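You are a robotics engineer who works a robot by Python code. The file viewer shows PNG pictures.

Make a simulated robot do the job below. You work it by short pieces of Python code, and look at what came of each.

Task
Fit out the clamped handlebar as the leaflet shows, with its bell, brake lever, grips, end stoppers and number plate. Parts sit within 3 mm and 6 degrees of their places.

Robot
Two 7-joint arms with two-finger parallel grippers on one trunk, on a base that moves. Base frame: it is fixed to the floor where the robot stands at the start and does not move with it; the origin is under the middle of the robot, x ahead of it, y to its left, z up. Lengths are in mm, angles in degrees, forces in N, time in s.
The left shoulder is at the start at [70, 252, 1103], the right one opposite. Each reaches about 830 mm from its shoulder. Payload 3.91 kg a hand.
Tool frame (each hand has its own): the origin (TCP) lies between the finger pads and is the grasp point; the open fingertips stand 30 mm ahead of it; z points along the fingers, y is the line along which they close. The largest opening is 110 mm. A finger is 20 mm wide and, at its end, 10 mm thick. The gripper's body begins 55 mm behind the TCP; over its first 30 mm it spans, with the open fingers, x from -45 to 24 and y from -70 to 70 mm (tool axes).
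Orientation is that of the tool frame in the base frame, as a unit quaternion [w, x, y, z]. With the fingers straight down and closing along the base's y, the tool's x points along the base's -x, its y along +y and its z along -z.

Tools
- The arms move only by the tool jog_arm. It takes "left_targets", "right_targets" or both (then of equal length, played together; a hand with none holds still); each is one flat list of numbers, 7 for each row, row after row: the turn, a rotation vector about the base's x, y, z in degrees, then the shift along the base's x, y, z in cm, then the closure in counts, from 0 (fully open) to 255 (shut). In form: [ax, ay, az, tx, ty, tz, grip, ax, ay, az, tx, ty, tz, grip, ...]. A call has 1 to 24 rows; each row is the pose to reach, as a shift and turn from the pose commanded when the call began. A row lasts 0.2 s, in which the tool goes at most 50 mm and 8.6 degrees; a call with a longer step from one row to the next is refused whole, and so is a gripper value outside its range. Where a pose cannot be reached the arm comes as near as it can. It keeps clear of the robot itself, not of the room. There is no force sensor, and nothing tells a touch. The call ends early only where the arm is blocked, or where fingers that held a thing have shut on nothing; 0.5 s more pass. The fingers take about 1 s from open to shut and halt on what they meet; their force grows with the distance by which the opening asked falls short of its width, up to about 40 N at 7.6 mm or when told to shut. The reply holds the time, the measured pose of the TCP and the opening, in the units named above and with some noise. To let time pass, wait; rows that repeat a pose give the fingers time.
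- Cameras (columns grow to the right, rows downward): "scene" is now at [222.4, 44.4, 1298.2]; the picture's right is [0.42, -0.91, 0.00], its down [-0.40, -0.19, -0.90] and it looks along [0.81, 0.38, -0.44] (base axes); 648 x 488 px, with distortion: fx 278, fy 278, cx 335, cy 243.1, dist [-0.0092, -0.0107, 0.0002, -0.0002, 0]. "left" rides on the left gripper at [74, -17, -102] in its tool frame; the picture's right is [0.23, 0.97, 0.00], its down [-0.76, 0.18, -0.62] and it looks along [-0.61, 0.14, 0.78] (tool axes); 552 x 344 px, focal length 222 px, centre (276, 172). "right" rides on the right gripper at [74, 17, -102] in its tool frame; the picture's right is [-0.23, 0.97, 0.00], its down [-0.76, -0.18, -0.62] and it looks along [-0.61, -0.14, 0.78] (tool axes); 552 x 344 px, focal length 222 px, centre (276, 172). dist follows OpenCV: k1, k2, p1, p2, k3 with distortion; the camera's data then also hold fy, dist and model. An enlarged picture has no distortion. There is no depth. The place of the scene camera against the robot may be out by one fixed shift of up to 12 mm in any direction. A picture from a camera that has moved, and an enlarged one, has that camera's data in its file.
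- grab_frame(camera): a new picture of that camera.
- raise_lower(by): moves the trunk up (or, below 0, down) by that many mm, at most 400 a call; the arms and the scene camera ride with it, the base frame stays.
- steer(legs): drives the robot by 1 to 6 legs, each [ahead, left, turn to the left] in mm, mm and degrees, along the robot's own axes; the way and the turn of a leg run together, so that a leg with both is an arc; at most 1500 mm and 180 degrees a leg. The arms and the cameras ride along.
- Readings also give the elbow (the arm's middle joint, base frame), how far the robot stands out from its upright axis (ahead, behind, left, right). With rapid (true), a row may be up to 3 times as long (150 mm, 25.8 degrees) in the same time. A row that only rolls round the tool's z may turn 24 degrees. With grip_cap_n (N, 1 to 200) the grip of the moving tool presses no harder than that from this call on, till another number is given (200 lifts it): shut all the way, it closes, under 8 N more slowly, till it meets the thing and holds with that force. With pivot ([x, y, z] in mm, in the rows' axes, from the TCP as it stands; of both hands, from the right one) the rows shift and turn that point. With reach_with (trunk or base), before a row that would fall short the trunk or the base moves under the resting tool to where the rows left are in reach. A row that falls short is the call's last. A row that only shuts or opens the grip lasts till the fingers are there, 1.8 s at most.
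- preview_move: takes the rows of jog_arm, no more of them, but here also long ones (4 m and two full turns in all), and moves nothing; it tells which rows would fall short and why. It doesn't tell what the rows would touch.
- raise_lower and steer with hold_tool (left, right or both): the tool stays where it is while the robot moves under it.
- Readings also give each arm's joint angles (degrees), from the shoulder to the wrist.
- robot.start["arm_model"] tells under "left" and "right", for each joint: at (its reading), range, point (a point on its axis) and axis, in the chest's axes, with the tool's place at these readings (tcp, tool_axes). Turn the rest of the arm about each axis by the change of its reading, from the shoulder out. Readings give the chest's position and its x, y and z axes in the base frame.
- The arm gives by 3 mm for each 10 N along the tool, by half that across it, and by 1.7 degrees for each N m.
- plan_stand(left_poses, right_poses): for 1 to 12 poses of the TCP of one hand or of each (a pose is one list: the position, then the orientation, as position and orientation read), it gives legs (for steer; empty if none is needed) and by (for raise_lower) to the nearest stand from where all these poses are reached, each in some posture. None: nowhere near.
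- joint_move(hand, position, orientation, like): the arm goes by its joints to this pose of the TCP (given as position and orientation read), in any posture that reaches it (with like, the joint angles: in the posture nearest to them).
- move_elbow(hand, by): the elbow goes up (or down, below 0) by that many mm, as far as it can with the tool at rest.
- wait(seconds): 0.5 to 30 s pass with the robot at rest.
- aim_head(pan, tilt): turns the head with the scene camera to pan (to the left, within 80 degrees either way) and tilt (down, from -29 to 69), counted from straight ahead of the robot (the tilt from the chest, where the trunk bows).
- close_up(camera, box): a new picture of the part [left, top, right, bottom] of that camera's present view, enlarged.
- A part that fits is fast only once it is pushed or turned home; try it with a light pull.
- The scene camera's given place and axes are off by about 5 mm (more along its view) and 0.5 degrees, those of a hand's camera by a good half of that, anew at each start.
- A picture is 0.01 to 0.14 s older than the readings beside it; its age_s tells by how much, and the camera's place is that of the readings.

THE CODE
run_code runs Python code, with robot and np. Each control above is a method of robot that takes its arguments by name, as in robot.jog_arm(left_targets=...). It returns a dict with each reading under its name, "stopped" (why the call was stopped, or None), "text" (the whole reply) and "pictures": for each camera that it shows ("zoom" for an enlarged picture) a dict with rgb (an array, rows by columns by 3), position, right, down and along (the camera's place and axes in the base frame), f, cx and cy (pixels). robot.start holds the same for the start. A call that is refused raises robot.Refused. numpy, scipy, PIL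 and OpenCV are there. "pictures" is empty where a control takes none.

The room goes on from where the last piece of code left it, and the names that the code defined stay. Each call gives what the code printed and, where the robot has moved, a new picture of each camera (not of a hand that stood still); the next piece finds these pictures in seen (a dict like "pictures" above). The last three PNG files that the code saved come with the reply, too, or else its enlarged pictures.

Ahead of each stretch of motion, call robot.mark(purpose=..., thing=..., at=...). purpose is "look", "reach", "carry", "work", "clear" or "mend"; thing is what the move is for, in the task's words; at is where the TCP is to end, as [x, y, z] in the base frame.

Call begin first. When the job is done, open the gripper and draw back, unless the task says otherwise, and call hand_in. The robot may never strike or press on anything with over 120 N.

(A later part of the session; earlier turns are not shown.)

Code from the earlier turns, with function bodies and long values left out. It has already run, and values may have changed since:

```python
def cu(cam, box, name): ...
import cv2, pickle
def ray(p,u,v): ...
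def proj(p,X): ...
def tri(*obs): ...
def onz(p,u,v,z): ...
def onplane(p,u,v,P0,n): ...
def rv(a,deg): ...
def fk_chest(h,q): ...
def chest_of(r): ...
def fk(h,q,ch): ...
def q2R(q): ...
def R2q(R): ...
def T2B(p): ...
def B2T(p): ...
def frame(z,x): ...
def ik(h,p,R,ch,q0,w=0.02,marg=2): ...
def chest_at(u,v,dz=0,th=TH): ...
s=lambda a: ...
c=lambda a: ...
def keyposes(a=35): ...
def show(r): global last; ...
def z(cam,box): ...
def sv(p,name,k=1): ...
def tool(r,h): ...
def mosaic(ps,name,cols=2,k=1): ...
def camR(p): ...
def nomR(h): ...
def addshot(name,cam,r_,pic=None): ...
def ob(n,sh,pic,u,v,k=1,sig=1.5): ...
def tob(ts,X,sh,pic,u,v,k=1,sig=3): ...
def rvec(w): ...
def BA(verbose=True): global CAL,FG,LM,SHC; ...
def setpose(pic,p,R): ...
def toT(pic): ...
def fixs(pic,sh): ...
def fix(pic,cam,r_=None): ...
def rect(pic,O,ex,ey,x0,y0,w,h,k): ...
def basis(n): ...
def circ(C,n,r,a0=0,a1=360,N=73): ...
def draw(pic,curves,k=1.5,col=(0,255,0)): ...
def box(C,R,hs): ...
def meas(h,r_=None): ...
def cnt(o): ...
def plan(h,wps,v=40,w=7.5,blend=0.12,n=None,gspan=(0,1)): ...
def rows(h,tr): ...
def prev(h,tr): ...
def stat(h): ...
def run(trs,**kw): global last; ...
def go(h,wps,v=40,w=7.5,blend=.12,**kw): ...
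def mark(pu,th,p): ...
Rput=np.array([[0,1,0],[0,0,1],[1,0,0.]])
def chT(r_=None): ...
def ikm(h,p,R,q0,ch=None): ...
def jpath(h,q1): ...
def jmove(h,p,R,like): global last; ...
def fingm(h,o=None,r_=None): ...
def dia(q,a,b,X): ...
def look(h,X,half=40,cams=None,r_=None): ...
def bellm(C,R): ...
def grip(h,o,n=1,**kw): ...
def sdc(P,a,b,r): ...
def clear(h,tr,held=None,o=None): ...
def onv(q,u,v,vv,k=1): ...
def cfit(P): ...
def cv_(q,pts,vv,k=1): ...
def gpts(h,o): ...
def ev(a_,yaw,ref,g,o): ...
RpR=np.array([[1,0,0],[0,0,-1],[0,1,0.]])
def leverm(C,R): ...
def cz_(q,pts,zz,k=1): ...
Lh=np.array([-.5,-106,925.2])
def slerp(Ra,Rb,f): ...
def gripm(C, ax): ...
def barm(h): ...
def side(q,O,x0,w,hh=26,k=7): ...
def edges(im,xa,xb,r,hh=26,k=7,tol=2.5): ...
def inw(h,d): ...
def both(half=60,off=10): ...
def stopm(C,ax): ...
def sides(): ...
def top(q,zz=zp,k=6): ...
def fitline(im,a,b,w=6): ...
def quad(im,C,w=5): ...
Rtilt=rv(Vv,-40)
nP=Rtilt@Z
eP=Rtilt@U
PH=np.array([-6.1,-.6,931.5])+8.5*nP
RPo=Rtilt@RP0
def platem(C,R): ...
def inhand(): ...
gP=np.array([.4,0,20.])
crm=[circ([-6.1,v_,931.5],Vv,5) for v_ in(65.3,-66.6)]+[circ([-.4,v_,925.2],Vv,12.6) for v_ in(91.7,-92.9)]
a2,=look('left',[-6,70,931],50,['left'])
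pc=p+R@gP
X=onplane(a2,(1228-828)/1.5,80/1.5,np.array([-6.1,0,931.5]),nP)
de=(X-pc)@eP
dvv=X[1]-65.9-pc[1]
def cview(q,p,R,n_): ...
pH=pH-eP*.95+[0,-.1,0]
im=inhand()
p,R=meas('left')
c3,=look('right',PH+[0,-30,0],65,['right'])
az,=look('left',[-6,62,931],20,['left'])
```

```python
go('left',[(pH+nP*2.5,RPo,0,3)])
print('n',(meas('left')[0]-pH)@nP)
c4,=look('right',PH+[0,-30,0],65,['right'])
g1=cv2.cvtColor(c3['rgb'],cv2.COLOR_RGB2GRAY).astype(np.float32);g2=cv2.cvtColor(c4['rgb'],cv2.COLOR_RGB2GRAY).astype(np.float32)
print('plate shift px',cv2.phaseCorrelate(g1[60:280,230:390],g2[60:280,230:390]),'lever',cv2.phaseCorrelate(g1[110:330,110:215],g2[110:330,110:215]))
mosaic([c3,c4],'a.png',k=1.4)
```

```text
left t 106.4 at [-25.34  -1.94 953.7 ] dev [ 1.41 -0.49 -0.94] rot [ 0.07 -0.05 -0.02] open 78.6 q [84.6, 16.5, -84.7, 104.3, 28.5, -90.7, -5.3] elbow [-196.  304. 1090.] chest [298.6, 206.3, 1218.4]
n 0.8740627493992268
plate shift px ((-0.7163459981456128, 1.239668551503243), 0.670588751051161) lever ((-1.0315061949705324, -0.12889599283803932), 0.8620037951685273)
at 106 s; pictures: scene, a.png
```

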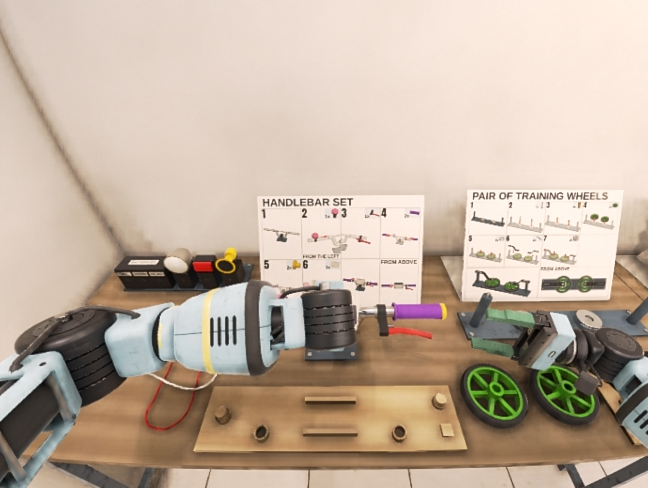

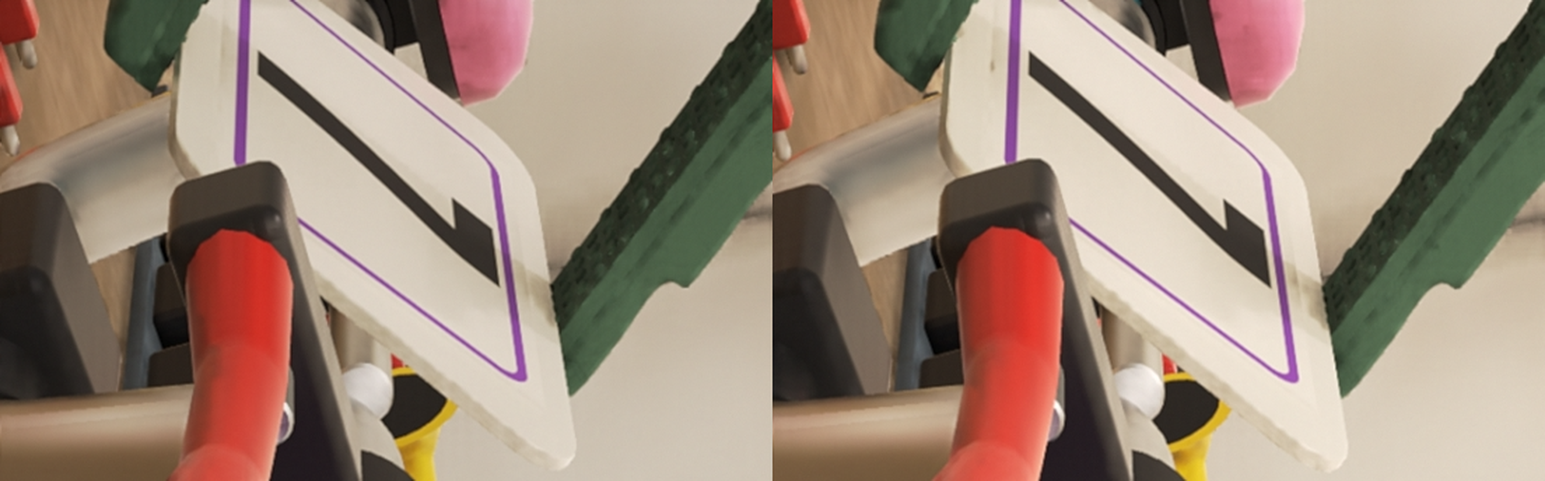

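```python
pe=np.array([-130,250,1030.])
mark('clear','number plate',pe)
run({'left':[(pH+nP*.5,RPo,100)]})
tl=plan('left',[(pH+nP*65,RPo,104,25),(pe,RPo,110,40)])
m=clear('left',tl);prev('left',tl)
if m>8: run({'left':tl})
b,=look('left',[-10,0,925],255,['scene']);sv(b,'a.png',2)
b1,=look('left',[-10,0,925],135,['scene'])
m=platem(PH,Rtilt)+bellm([-.4,103,925.2],Rput)+leverm(Lh,RpR)
sv(draw(b1,m,2),'b.png')
c5,=look('right',PH+[0,-30,0],85,['right']);sv(draw(c5,platem(PH,Rtilt),2),'c.png')
```

```text
left t 107.2 at [-26.08  -0.74 953.3 ] dev [-0.61  0.71  0.2 ] rot [ 0.07 -0.05 -0.02] open 99.9 q [84.5, 16.5, -84.7, 104.3, 28.4, -90.8, -5.3] elbow [-196.  304. 1090.] chest [297.1, 206.8, 1219.6]
11 rows {'bar': (39.5, 1), 'clamp': (21.3, 1)}
left hand would fall short: row 10, 11 (row 10: joint 4 at its end (1 is at the shoulder); short by 10.0 mm and 0.0 degrees; the last pose is in reach with the trunk moved by -200.0 mm; with reach_with the robot looks for a place from which the rows are in reach)
left t 109.7 at [-122.37  227.15 1028.4 ] dev [  7.63 -22.85  -1.6 ] rot [-0.14  0.34 -0.28] open 108.9 q [85.0, 63.5, -75.0, 143.8, 41.0, -86.5, -11.7] elbow [-332.  524. 1156.] chest [297.4, 206.6, 1219.3]
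at 110 s; pictures: scene, left, a.png, b.png, c.png
```

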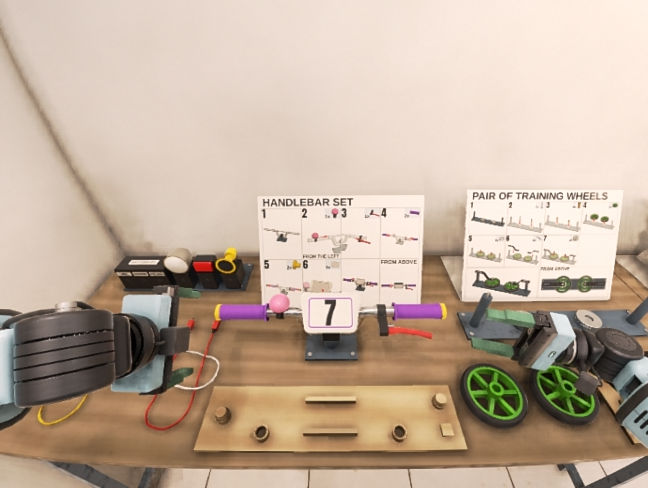

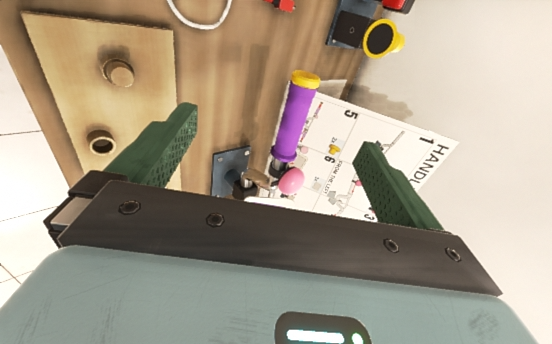

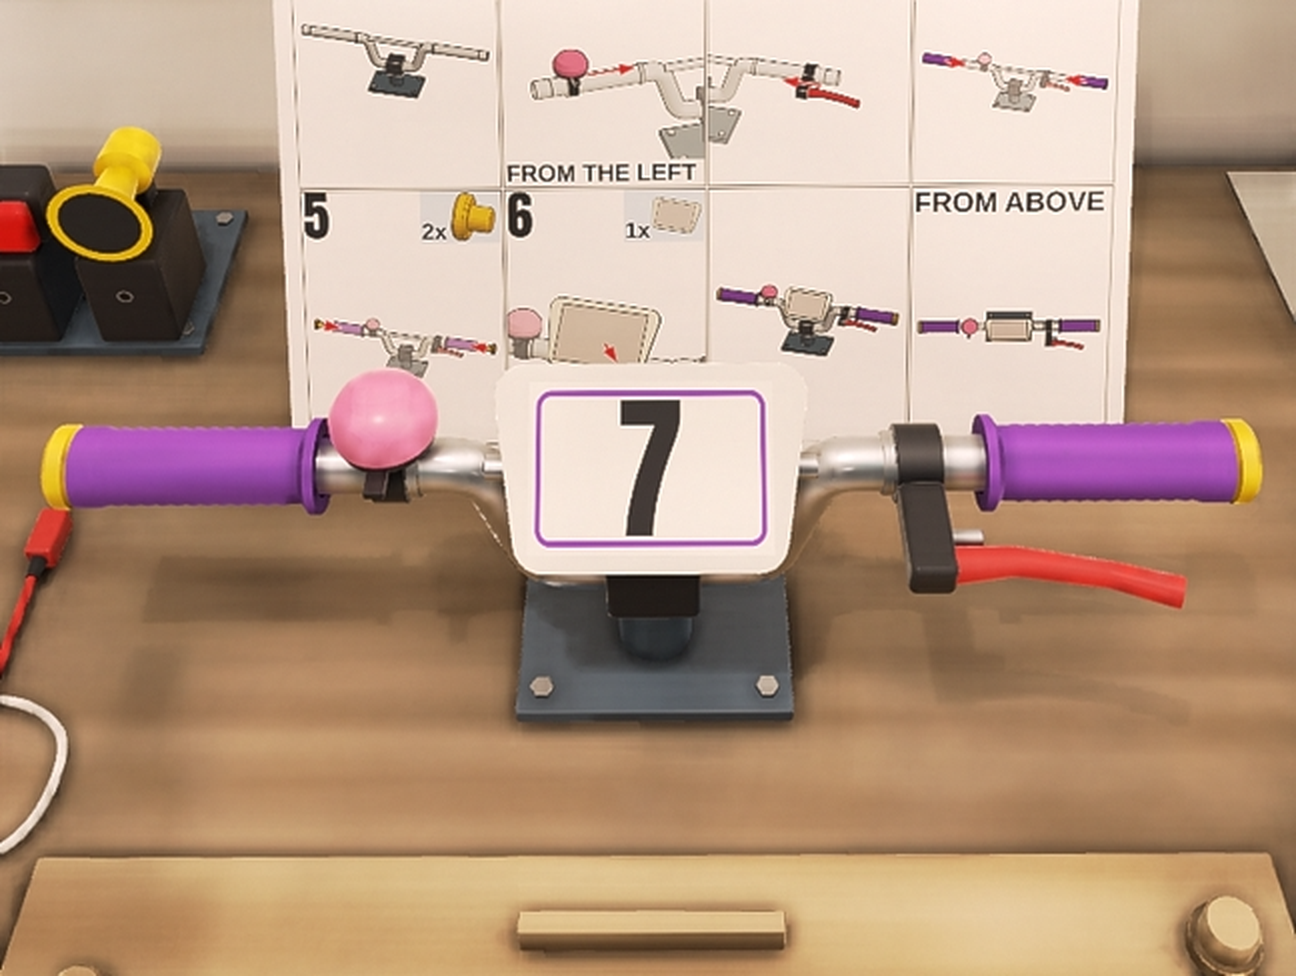

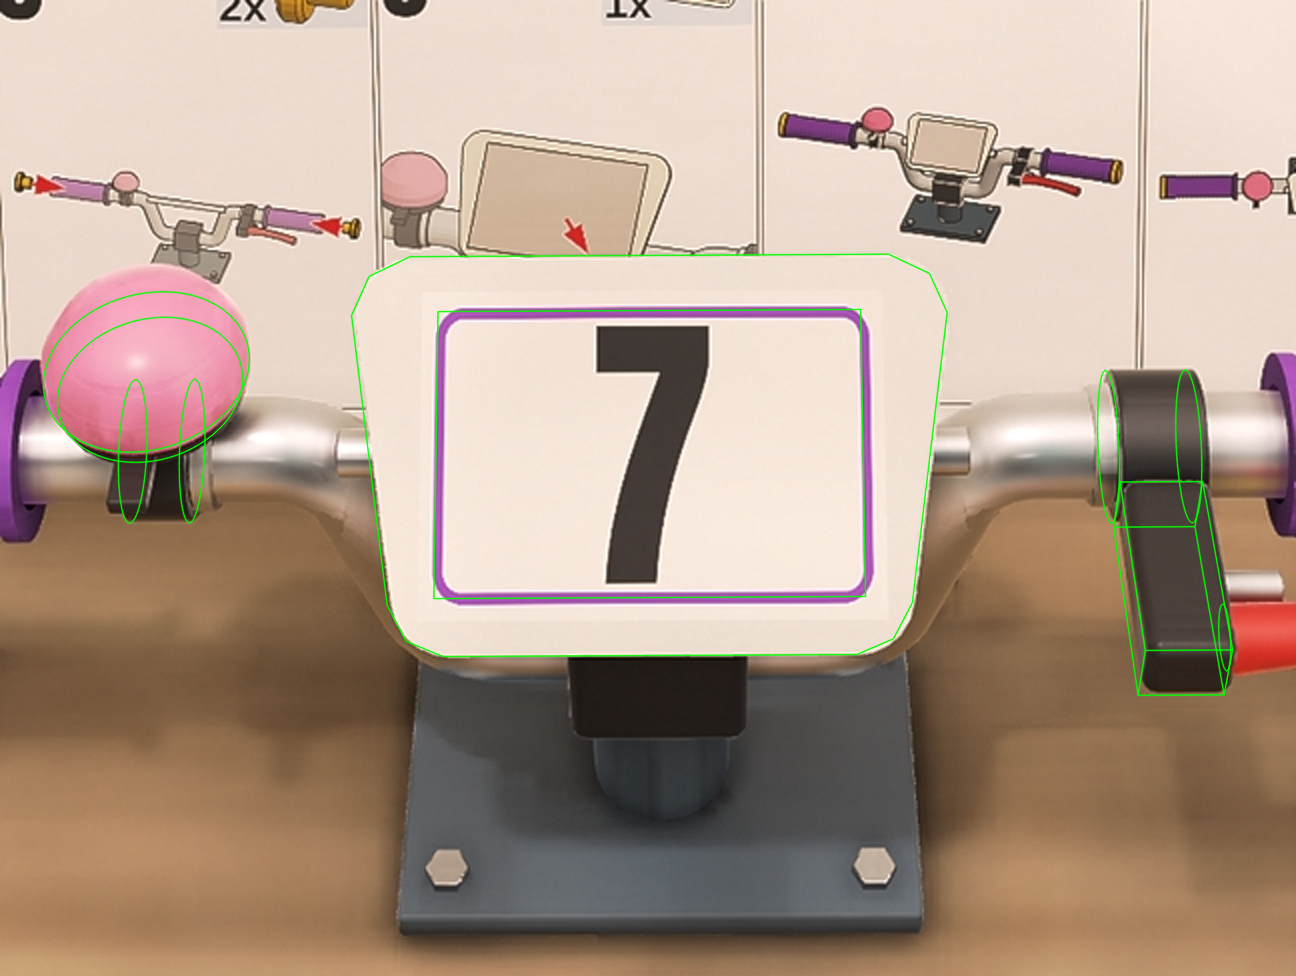

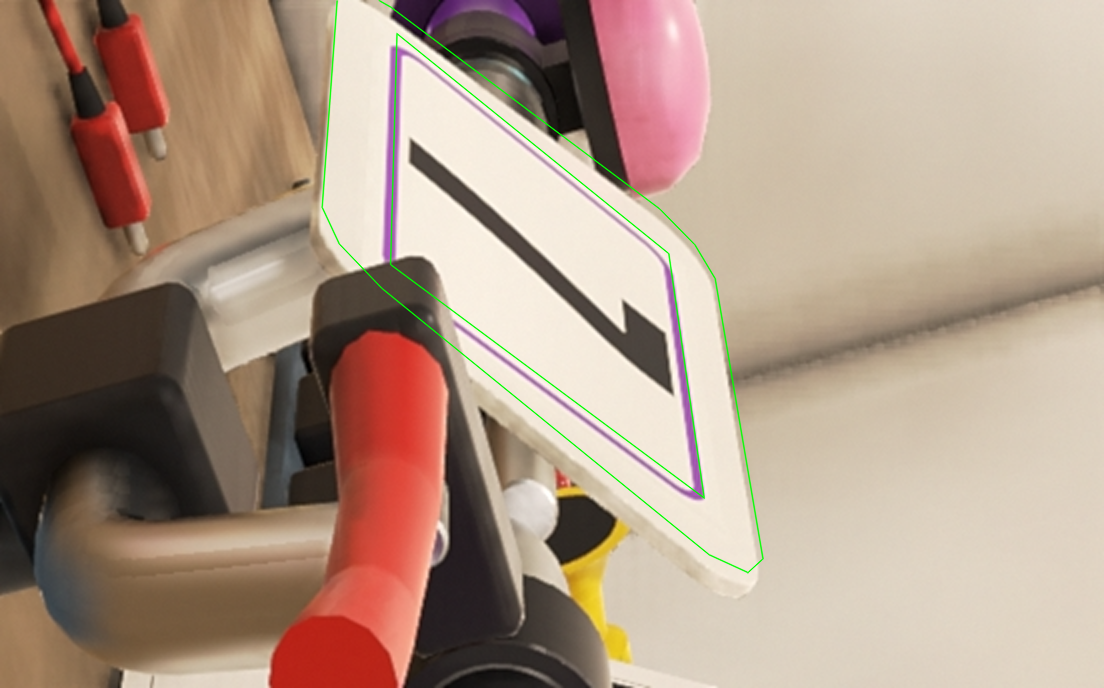

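Request:
hand_in()

```text
Handed in.
```

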